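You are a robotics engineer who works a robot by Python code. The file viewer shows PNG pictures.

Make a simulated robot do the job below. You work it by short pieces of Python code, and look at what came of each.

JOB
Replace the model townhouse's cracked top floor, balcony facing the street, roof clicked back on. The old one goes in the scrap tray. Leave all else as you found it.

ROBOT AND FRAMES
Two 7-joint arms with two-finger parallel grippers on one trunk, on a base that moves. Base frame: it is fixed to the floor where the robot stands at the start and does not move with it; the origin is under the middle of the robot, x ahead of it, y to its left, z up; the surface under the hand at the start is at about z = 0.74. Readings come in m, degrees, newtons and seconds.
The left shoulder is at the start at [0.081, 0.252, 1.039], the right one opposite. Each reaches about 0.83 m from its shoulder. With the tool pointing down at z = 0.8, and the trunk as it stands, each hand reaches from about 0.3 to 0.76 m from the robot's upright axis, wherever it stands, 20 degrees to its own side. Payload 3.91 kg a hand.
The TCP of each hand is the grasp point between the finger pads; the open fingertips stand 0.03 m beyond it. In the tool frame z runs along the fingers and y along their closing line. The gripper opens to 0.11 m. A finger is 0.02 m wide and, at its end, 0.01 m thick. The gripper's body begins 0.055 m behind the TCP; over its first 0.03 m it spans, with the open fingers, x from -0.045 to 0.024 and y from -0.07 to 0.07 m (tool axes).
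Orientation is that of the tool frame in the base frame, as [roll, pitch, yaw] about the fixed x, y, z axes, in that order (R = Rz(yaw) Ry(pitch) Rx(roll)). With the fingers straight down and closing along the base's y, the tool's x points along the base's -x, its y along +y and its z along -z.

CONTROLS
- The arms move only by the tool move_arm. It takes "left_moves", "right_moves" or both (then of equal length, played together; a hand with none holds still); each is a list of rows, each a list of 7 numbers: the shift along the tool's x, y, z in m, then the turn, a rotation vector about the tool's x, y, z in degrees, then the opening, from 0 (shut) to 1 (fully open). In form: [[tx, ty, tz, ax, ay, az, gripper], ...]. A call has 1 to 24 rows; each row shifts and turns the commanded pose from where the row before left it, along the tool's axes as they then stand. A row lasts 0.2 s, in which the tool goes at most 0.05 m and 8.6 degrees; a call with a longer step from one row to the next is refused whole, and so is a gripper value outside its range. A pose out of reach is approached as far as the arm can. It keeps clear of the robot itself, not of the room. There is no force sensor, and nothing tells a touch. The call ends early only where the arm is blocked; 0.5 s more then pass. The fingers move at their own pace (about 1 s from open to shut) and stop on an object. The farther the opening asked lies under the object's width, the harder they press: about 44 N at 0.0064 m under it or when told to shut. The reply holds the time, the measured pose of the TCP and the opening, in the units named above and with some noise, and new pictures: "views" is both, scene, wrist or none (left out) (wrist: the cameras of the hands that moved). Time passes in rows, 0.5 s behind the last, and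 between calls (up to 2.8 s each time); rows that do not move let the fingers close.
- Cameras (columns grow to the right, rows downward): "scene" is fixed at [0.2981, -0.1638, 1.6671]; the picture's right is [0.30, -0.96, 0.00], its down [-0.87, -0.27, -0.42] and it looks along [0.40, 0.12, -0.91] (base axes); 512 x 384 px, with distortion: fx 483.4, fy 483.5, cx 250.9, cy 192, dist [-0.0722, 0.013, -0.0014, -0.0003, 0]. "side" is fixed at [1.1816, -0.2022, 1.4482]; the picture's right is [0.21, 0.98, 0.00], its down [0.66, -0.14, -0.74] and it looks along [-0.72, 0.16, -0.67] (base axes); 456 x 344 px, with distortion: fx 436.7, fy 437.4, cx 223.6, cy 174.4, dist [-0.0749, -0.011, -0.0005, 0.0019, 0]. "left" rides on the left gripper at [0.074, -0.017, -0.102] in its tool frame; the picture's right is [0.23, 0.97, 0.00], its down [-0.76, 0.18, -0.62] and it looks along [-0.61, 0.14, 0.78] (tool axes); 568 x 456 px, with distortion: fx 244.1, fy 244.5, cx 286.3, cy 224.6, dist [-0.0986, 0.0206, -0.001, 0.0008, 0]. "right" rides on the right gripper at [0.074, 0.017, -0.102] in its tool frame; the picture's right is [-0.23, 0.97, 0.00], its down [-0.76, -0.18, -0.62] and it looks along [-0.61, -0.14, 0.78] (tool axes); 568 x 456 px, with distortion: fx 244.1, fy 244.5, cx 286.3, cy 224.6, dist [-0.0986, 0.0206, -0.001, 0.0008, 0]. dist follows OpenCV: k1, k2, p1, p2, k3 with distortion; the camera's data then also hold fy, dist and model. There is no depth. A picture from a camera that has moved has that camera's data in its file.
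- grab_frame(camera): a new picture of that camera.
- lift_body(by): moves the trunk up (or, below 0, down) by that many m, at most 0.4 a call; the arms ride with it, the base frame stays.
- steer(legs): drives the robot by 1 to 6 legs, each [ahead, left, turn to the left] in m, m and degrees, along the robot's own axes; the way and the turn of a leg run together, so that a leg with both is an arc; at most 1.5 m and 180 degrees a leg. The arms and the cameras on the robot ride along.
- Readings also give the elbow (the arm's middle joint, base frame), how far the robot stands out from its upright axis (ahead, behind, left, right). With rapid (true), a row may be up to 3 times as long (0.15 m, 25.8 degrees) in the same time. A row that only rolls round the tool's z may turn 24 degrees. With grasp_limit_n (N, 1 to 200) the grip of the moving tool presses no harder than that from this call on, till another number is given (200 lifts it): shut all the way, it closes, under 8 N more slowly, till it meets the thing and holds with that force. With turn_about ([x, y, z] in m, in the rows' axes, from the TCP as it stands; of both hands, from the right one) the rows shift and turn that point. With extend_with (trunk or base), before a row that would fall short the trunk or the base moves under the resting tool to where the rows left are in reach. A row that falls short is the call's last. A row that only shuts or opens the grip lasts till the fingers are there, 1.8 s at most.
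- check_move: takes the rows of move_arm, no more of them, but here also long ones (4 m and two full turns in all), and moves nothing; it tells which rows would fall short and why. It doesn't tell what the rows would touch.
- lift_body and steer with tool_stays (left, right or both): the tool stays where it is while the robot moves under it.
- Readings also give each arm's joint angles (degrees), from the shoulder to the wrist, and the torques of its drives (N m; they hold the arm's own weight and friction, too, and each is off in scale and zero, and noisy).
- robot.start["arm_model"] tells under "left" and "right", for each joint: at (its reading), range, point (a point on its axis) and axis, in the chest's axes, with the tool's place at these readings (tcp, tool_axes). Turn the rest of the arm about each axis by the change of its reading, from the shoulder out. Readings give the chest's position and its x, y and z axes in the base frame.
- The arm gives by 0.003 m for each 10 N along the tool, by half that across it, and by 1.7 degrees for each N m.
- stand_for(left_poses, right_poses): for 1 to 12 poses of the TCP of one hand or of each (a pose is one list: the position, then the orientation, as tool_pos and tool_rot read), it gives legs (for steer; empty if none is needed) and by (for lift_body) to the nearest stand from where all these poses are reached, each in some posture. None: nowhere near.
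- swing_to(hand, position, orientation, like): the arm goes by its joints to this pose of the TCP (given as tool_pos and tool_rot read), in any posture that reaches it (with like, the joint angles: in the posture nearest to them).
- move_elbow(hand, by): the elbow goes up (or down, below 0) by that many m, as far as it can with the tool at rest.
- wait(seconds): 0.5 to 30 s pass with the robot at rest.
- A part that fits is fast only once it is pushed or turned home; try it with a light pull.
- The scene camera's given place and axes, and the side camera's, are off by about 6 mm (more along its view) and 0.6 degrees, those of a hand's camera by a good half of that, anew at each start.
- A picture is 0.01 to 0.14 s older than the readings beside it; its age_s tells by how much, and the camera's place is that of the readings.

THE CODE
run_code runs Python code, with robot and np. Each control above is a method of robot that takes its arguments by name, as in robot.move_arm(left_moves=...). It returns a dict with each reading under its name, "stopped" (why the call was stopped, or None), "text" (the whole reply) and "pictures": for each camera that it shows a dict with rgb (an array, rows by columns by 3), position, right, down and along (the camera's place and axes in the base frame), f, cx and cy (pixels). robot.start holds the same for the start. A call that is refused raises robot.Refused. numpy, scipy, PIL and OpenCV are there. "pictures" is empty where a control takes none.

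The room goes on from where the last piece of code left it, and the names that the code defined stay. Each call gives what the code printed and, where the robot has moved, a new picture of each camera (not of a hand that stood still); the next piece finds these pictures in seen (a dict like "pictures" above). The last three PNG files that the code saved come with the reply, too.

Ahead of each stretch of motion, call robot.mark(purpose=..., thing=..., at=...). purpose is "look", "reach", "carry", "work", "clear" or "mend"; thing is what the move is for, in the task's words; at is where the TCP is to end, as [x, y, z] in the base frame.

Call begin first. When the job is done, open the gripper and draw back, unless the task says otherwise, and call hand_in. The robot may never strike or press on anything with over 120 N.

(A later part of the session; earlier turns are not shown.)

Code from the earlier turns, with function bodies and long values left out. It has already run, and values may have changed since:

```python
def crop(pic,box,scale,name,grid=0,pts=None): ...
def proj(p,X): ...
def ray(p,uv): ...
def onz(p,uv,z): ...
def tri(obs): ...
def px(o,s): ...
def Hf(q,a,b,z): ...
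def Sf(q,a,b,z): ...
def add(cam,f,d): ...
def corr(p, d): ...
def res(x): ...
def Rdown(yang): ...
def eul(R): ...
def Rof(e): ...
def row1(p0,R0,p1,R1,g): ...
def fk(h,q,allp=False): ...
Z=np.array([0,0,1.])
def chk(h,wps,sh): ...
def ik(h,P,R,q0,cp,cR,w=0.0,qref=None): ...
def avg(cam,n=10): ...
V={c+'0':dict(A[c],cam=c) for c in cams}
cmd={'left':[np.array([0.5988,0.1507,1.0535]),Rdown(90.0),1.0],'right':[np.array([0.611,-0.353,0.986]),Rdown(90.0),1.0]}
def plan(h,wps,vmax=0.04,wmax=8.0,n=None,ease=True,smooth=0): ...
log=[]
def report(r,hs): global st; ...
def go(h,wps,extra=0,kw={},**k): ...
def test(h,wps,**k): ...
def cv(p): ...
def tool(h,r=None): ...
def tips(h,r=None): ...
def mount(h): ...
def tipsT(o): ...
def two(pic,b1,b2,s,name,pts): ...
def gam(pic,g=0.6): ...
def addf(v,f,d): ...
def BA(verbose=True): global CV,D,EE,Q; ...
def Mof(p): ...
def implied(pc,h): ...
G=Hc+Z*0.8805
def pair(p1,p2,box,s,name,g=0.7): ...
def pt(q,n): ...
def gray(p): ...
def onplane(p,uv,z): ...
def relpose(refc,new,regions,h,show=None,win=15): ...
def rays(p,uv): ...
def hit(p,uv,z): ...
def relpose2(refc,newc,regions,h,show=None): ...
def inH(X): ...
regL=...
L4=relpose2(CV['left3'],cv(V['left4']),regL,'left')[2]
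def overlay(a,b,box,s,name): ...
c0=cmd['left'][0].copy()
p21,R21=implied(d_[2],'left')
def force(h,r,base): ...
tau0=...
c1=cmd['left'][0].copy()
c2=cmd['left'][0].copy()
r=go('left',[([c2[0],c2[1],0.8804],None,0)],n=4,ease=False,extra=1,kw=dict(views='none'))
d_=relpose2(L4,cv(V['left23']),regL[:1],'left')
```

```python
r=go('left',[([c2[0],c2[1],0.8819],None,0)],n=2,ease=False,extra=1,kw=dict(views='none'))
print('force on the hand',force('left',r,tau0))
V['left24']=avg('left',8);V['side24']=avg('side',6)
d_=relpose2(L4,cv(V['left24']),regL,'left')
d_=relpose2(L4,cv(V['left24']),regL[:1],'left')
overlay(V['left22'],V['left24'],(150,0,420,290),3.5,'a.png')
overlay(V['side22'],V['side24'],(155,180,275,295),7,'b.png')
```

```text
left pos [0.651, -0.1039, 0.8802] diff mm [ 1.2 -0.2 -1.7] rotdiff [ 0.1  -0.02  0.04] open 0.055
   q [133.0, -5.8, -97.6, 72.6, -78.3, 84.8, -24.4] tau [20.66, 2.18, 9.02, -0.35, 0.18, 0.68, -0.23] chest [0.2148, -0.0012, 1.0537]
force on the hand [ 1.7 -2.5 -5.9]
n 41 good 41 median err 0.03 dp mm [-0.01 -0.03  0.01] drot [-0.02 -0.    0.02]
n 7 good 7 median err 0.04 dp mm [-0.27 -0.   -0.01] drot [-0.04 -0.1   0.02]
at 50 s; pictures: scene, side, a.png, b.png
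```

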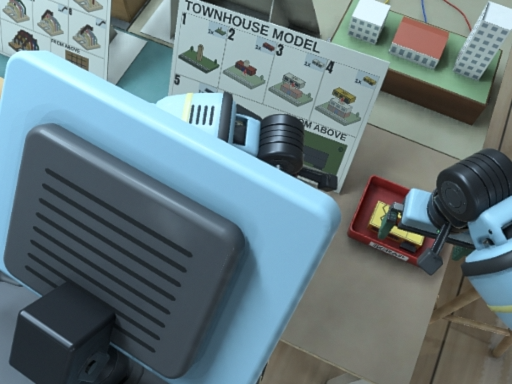

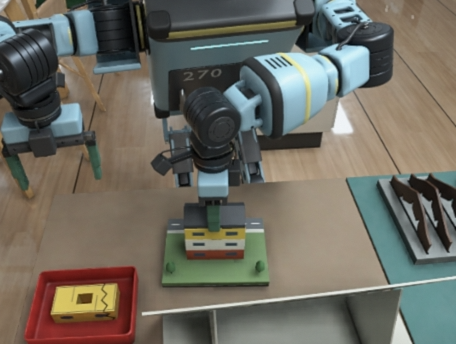

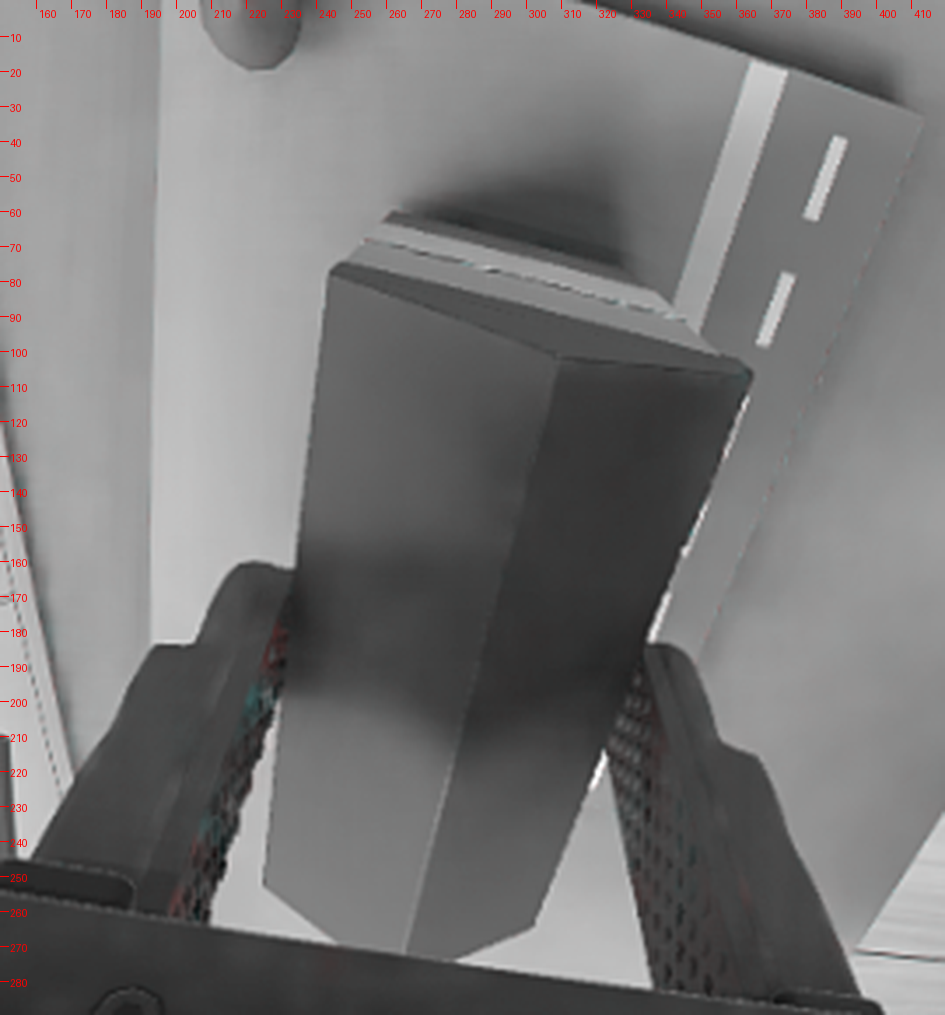

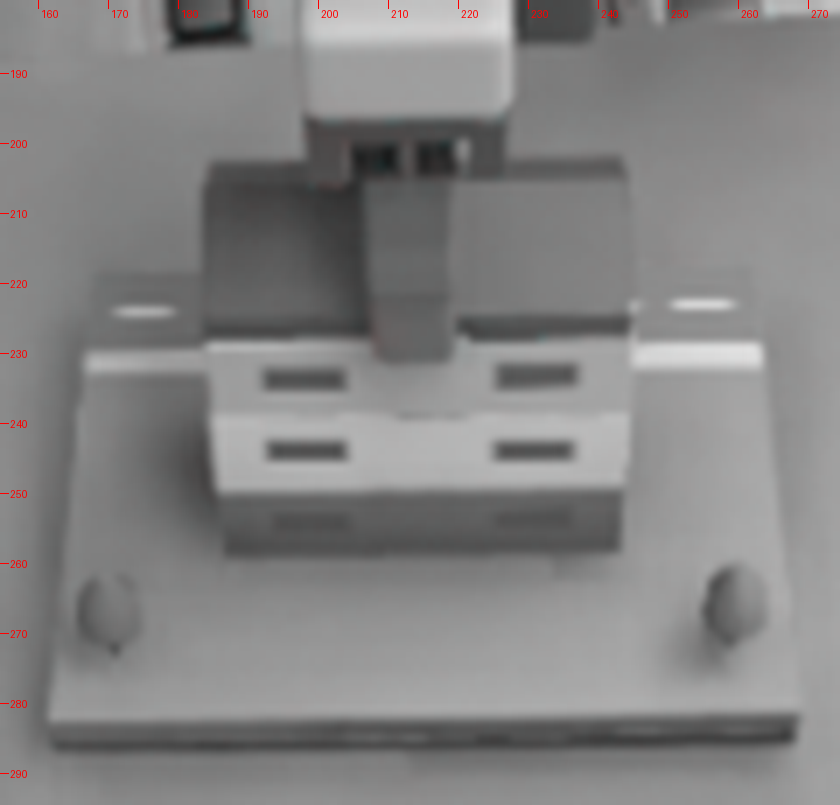

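```python
LP=np.array([0.60,0.10,1.02])
robot.mark(purpose="clear",thing="roof",at=[float(v) for v in LP])
pre=[[0,0,0.002,0,0,0,0.0],[0,0,0,0,0,0,0.72]]
cmd['left'][0]=cmd['left'][0]-Z*0.002;cmd['left'][2]=0.72
rows,end=plan('left',[([c2[0],c2[1],0.945],None,0.8),([0.635,-0.04,0.995],Rdown(160),0.95),(LP,Rdown(130),1.0)],smooth=1)
print(robot.check_move(left_moves=pre+rows)['text'])
r=robot.move_arm(left_moves=pre+rows,views='none');cmd['left']=end;report(r,['left'])
V['side25']=avg('side',8);V['right25']=avg('right',6);V['left25']=avg('left',6)
pair(V['side0'],V['side25'],(155,180,275,295),6,'a.png')
pair(V['right1'],V['right25'],(385,15,568,175),4,'b.png')
overlay(V['side0'],V['side25'],(0,150,456,344),3,'c.png')
```

```text
every row is in reach
left pos [0.6014, 0.1016, 1.0218] diff mm [1.4 1.6 1.8] rotdiff [ 0.06 -0.08 -0.2 ] open 0.1082
   q [142.8, 29.4, -83.9, 105.8, -69.3, 100.1, -61.0] tau [15.65, -0.24, 7.64, -1.0, -0.06, 0.14, -0.21] chest [0.2117, 0.0001, 1.0532]
at 53 s; pictures: scene, left, side, a.png, b.png, c.png
```

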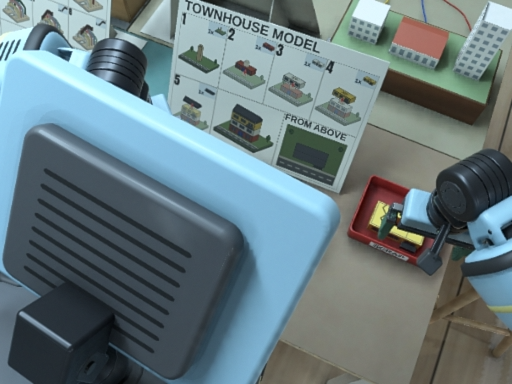

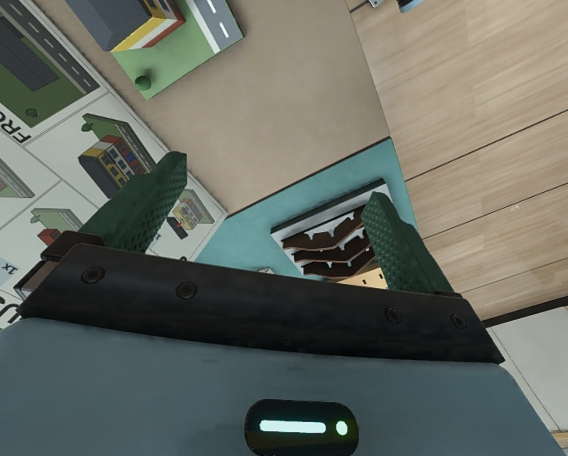

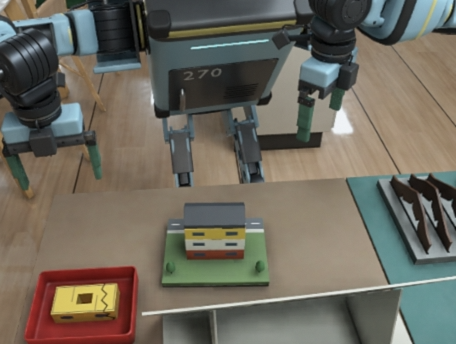

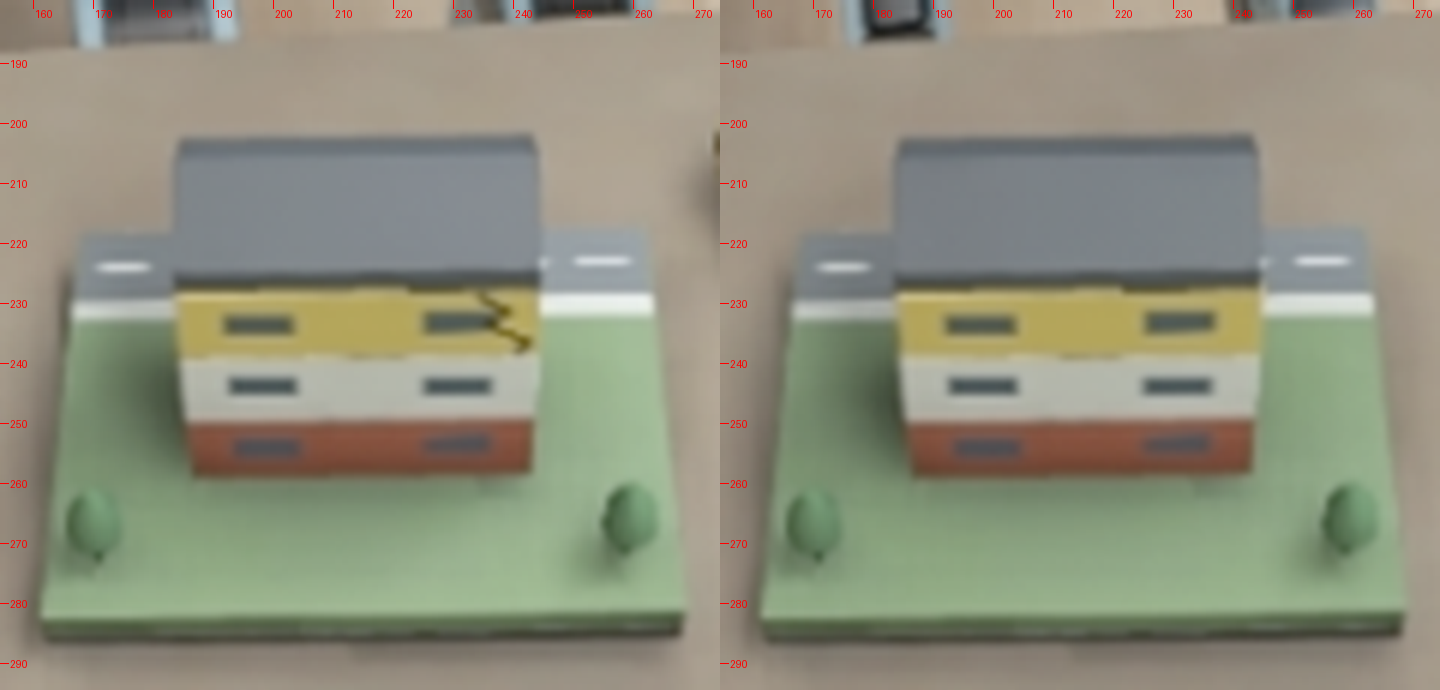

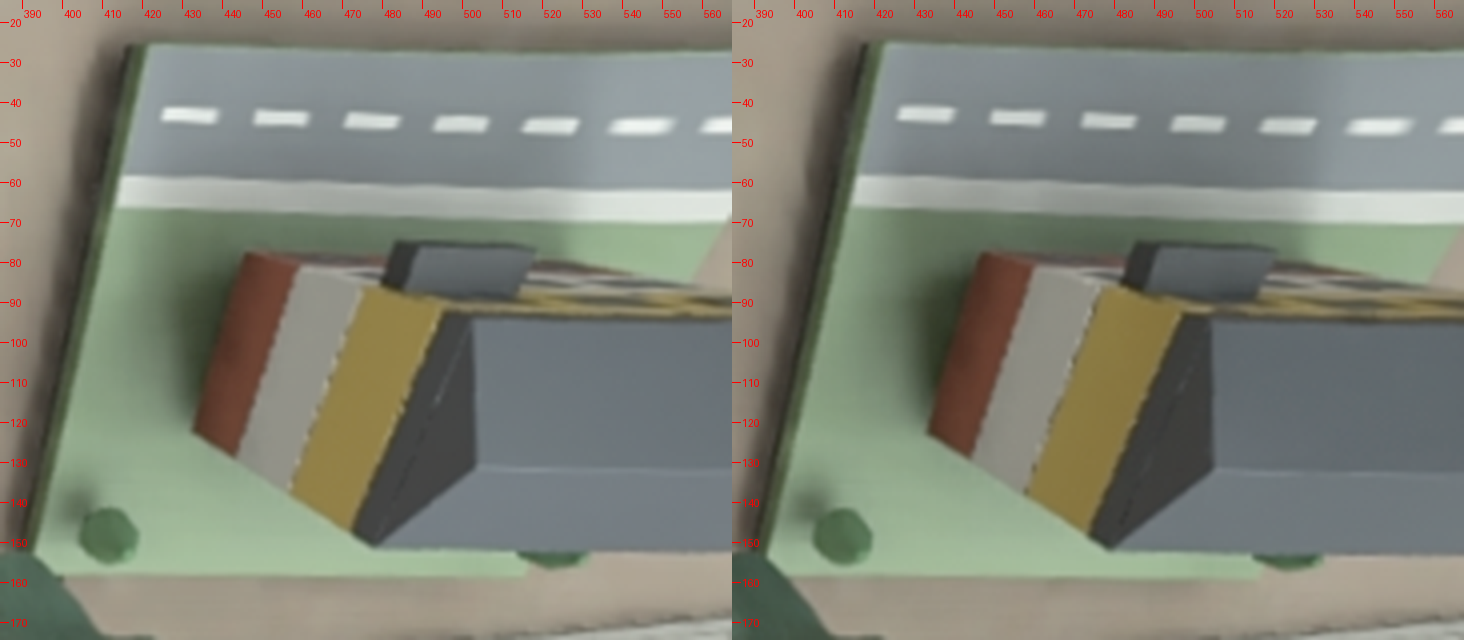

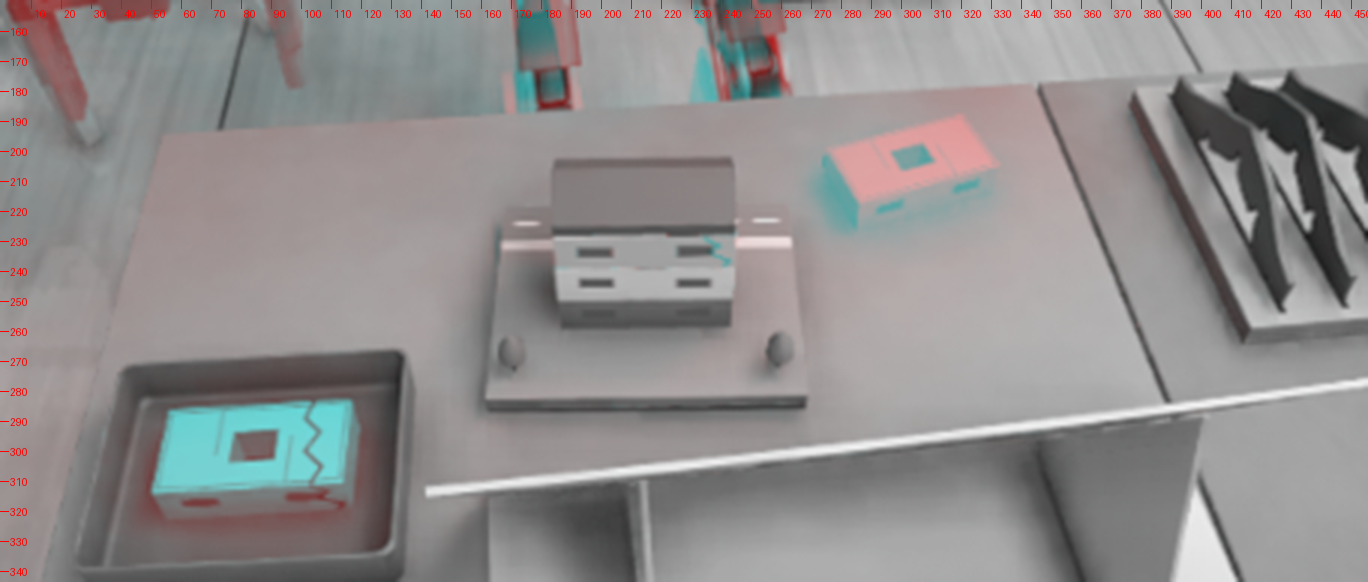

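Request:
hand_in()

```text
Handed in.
```

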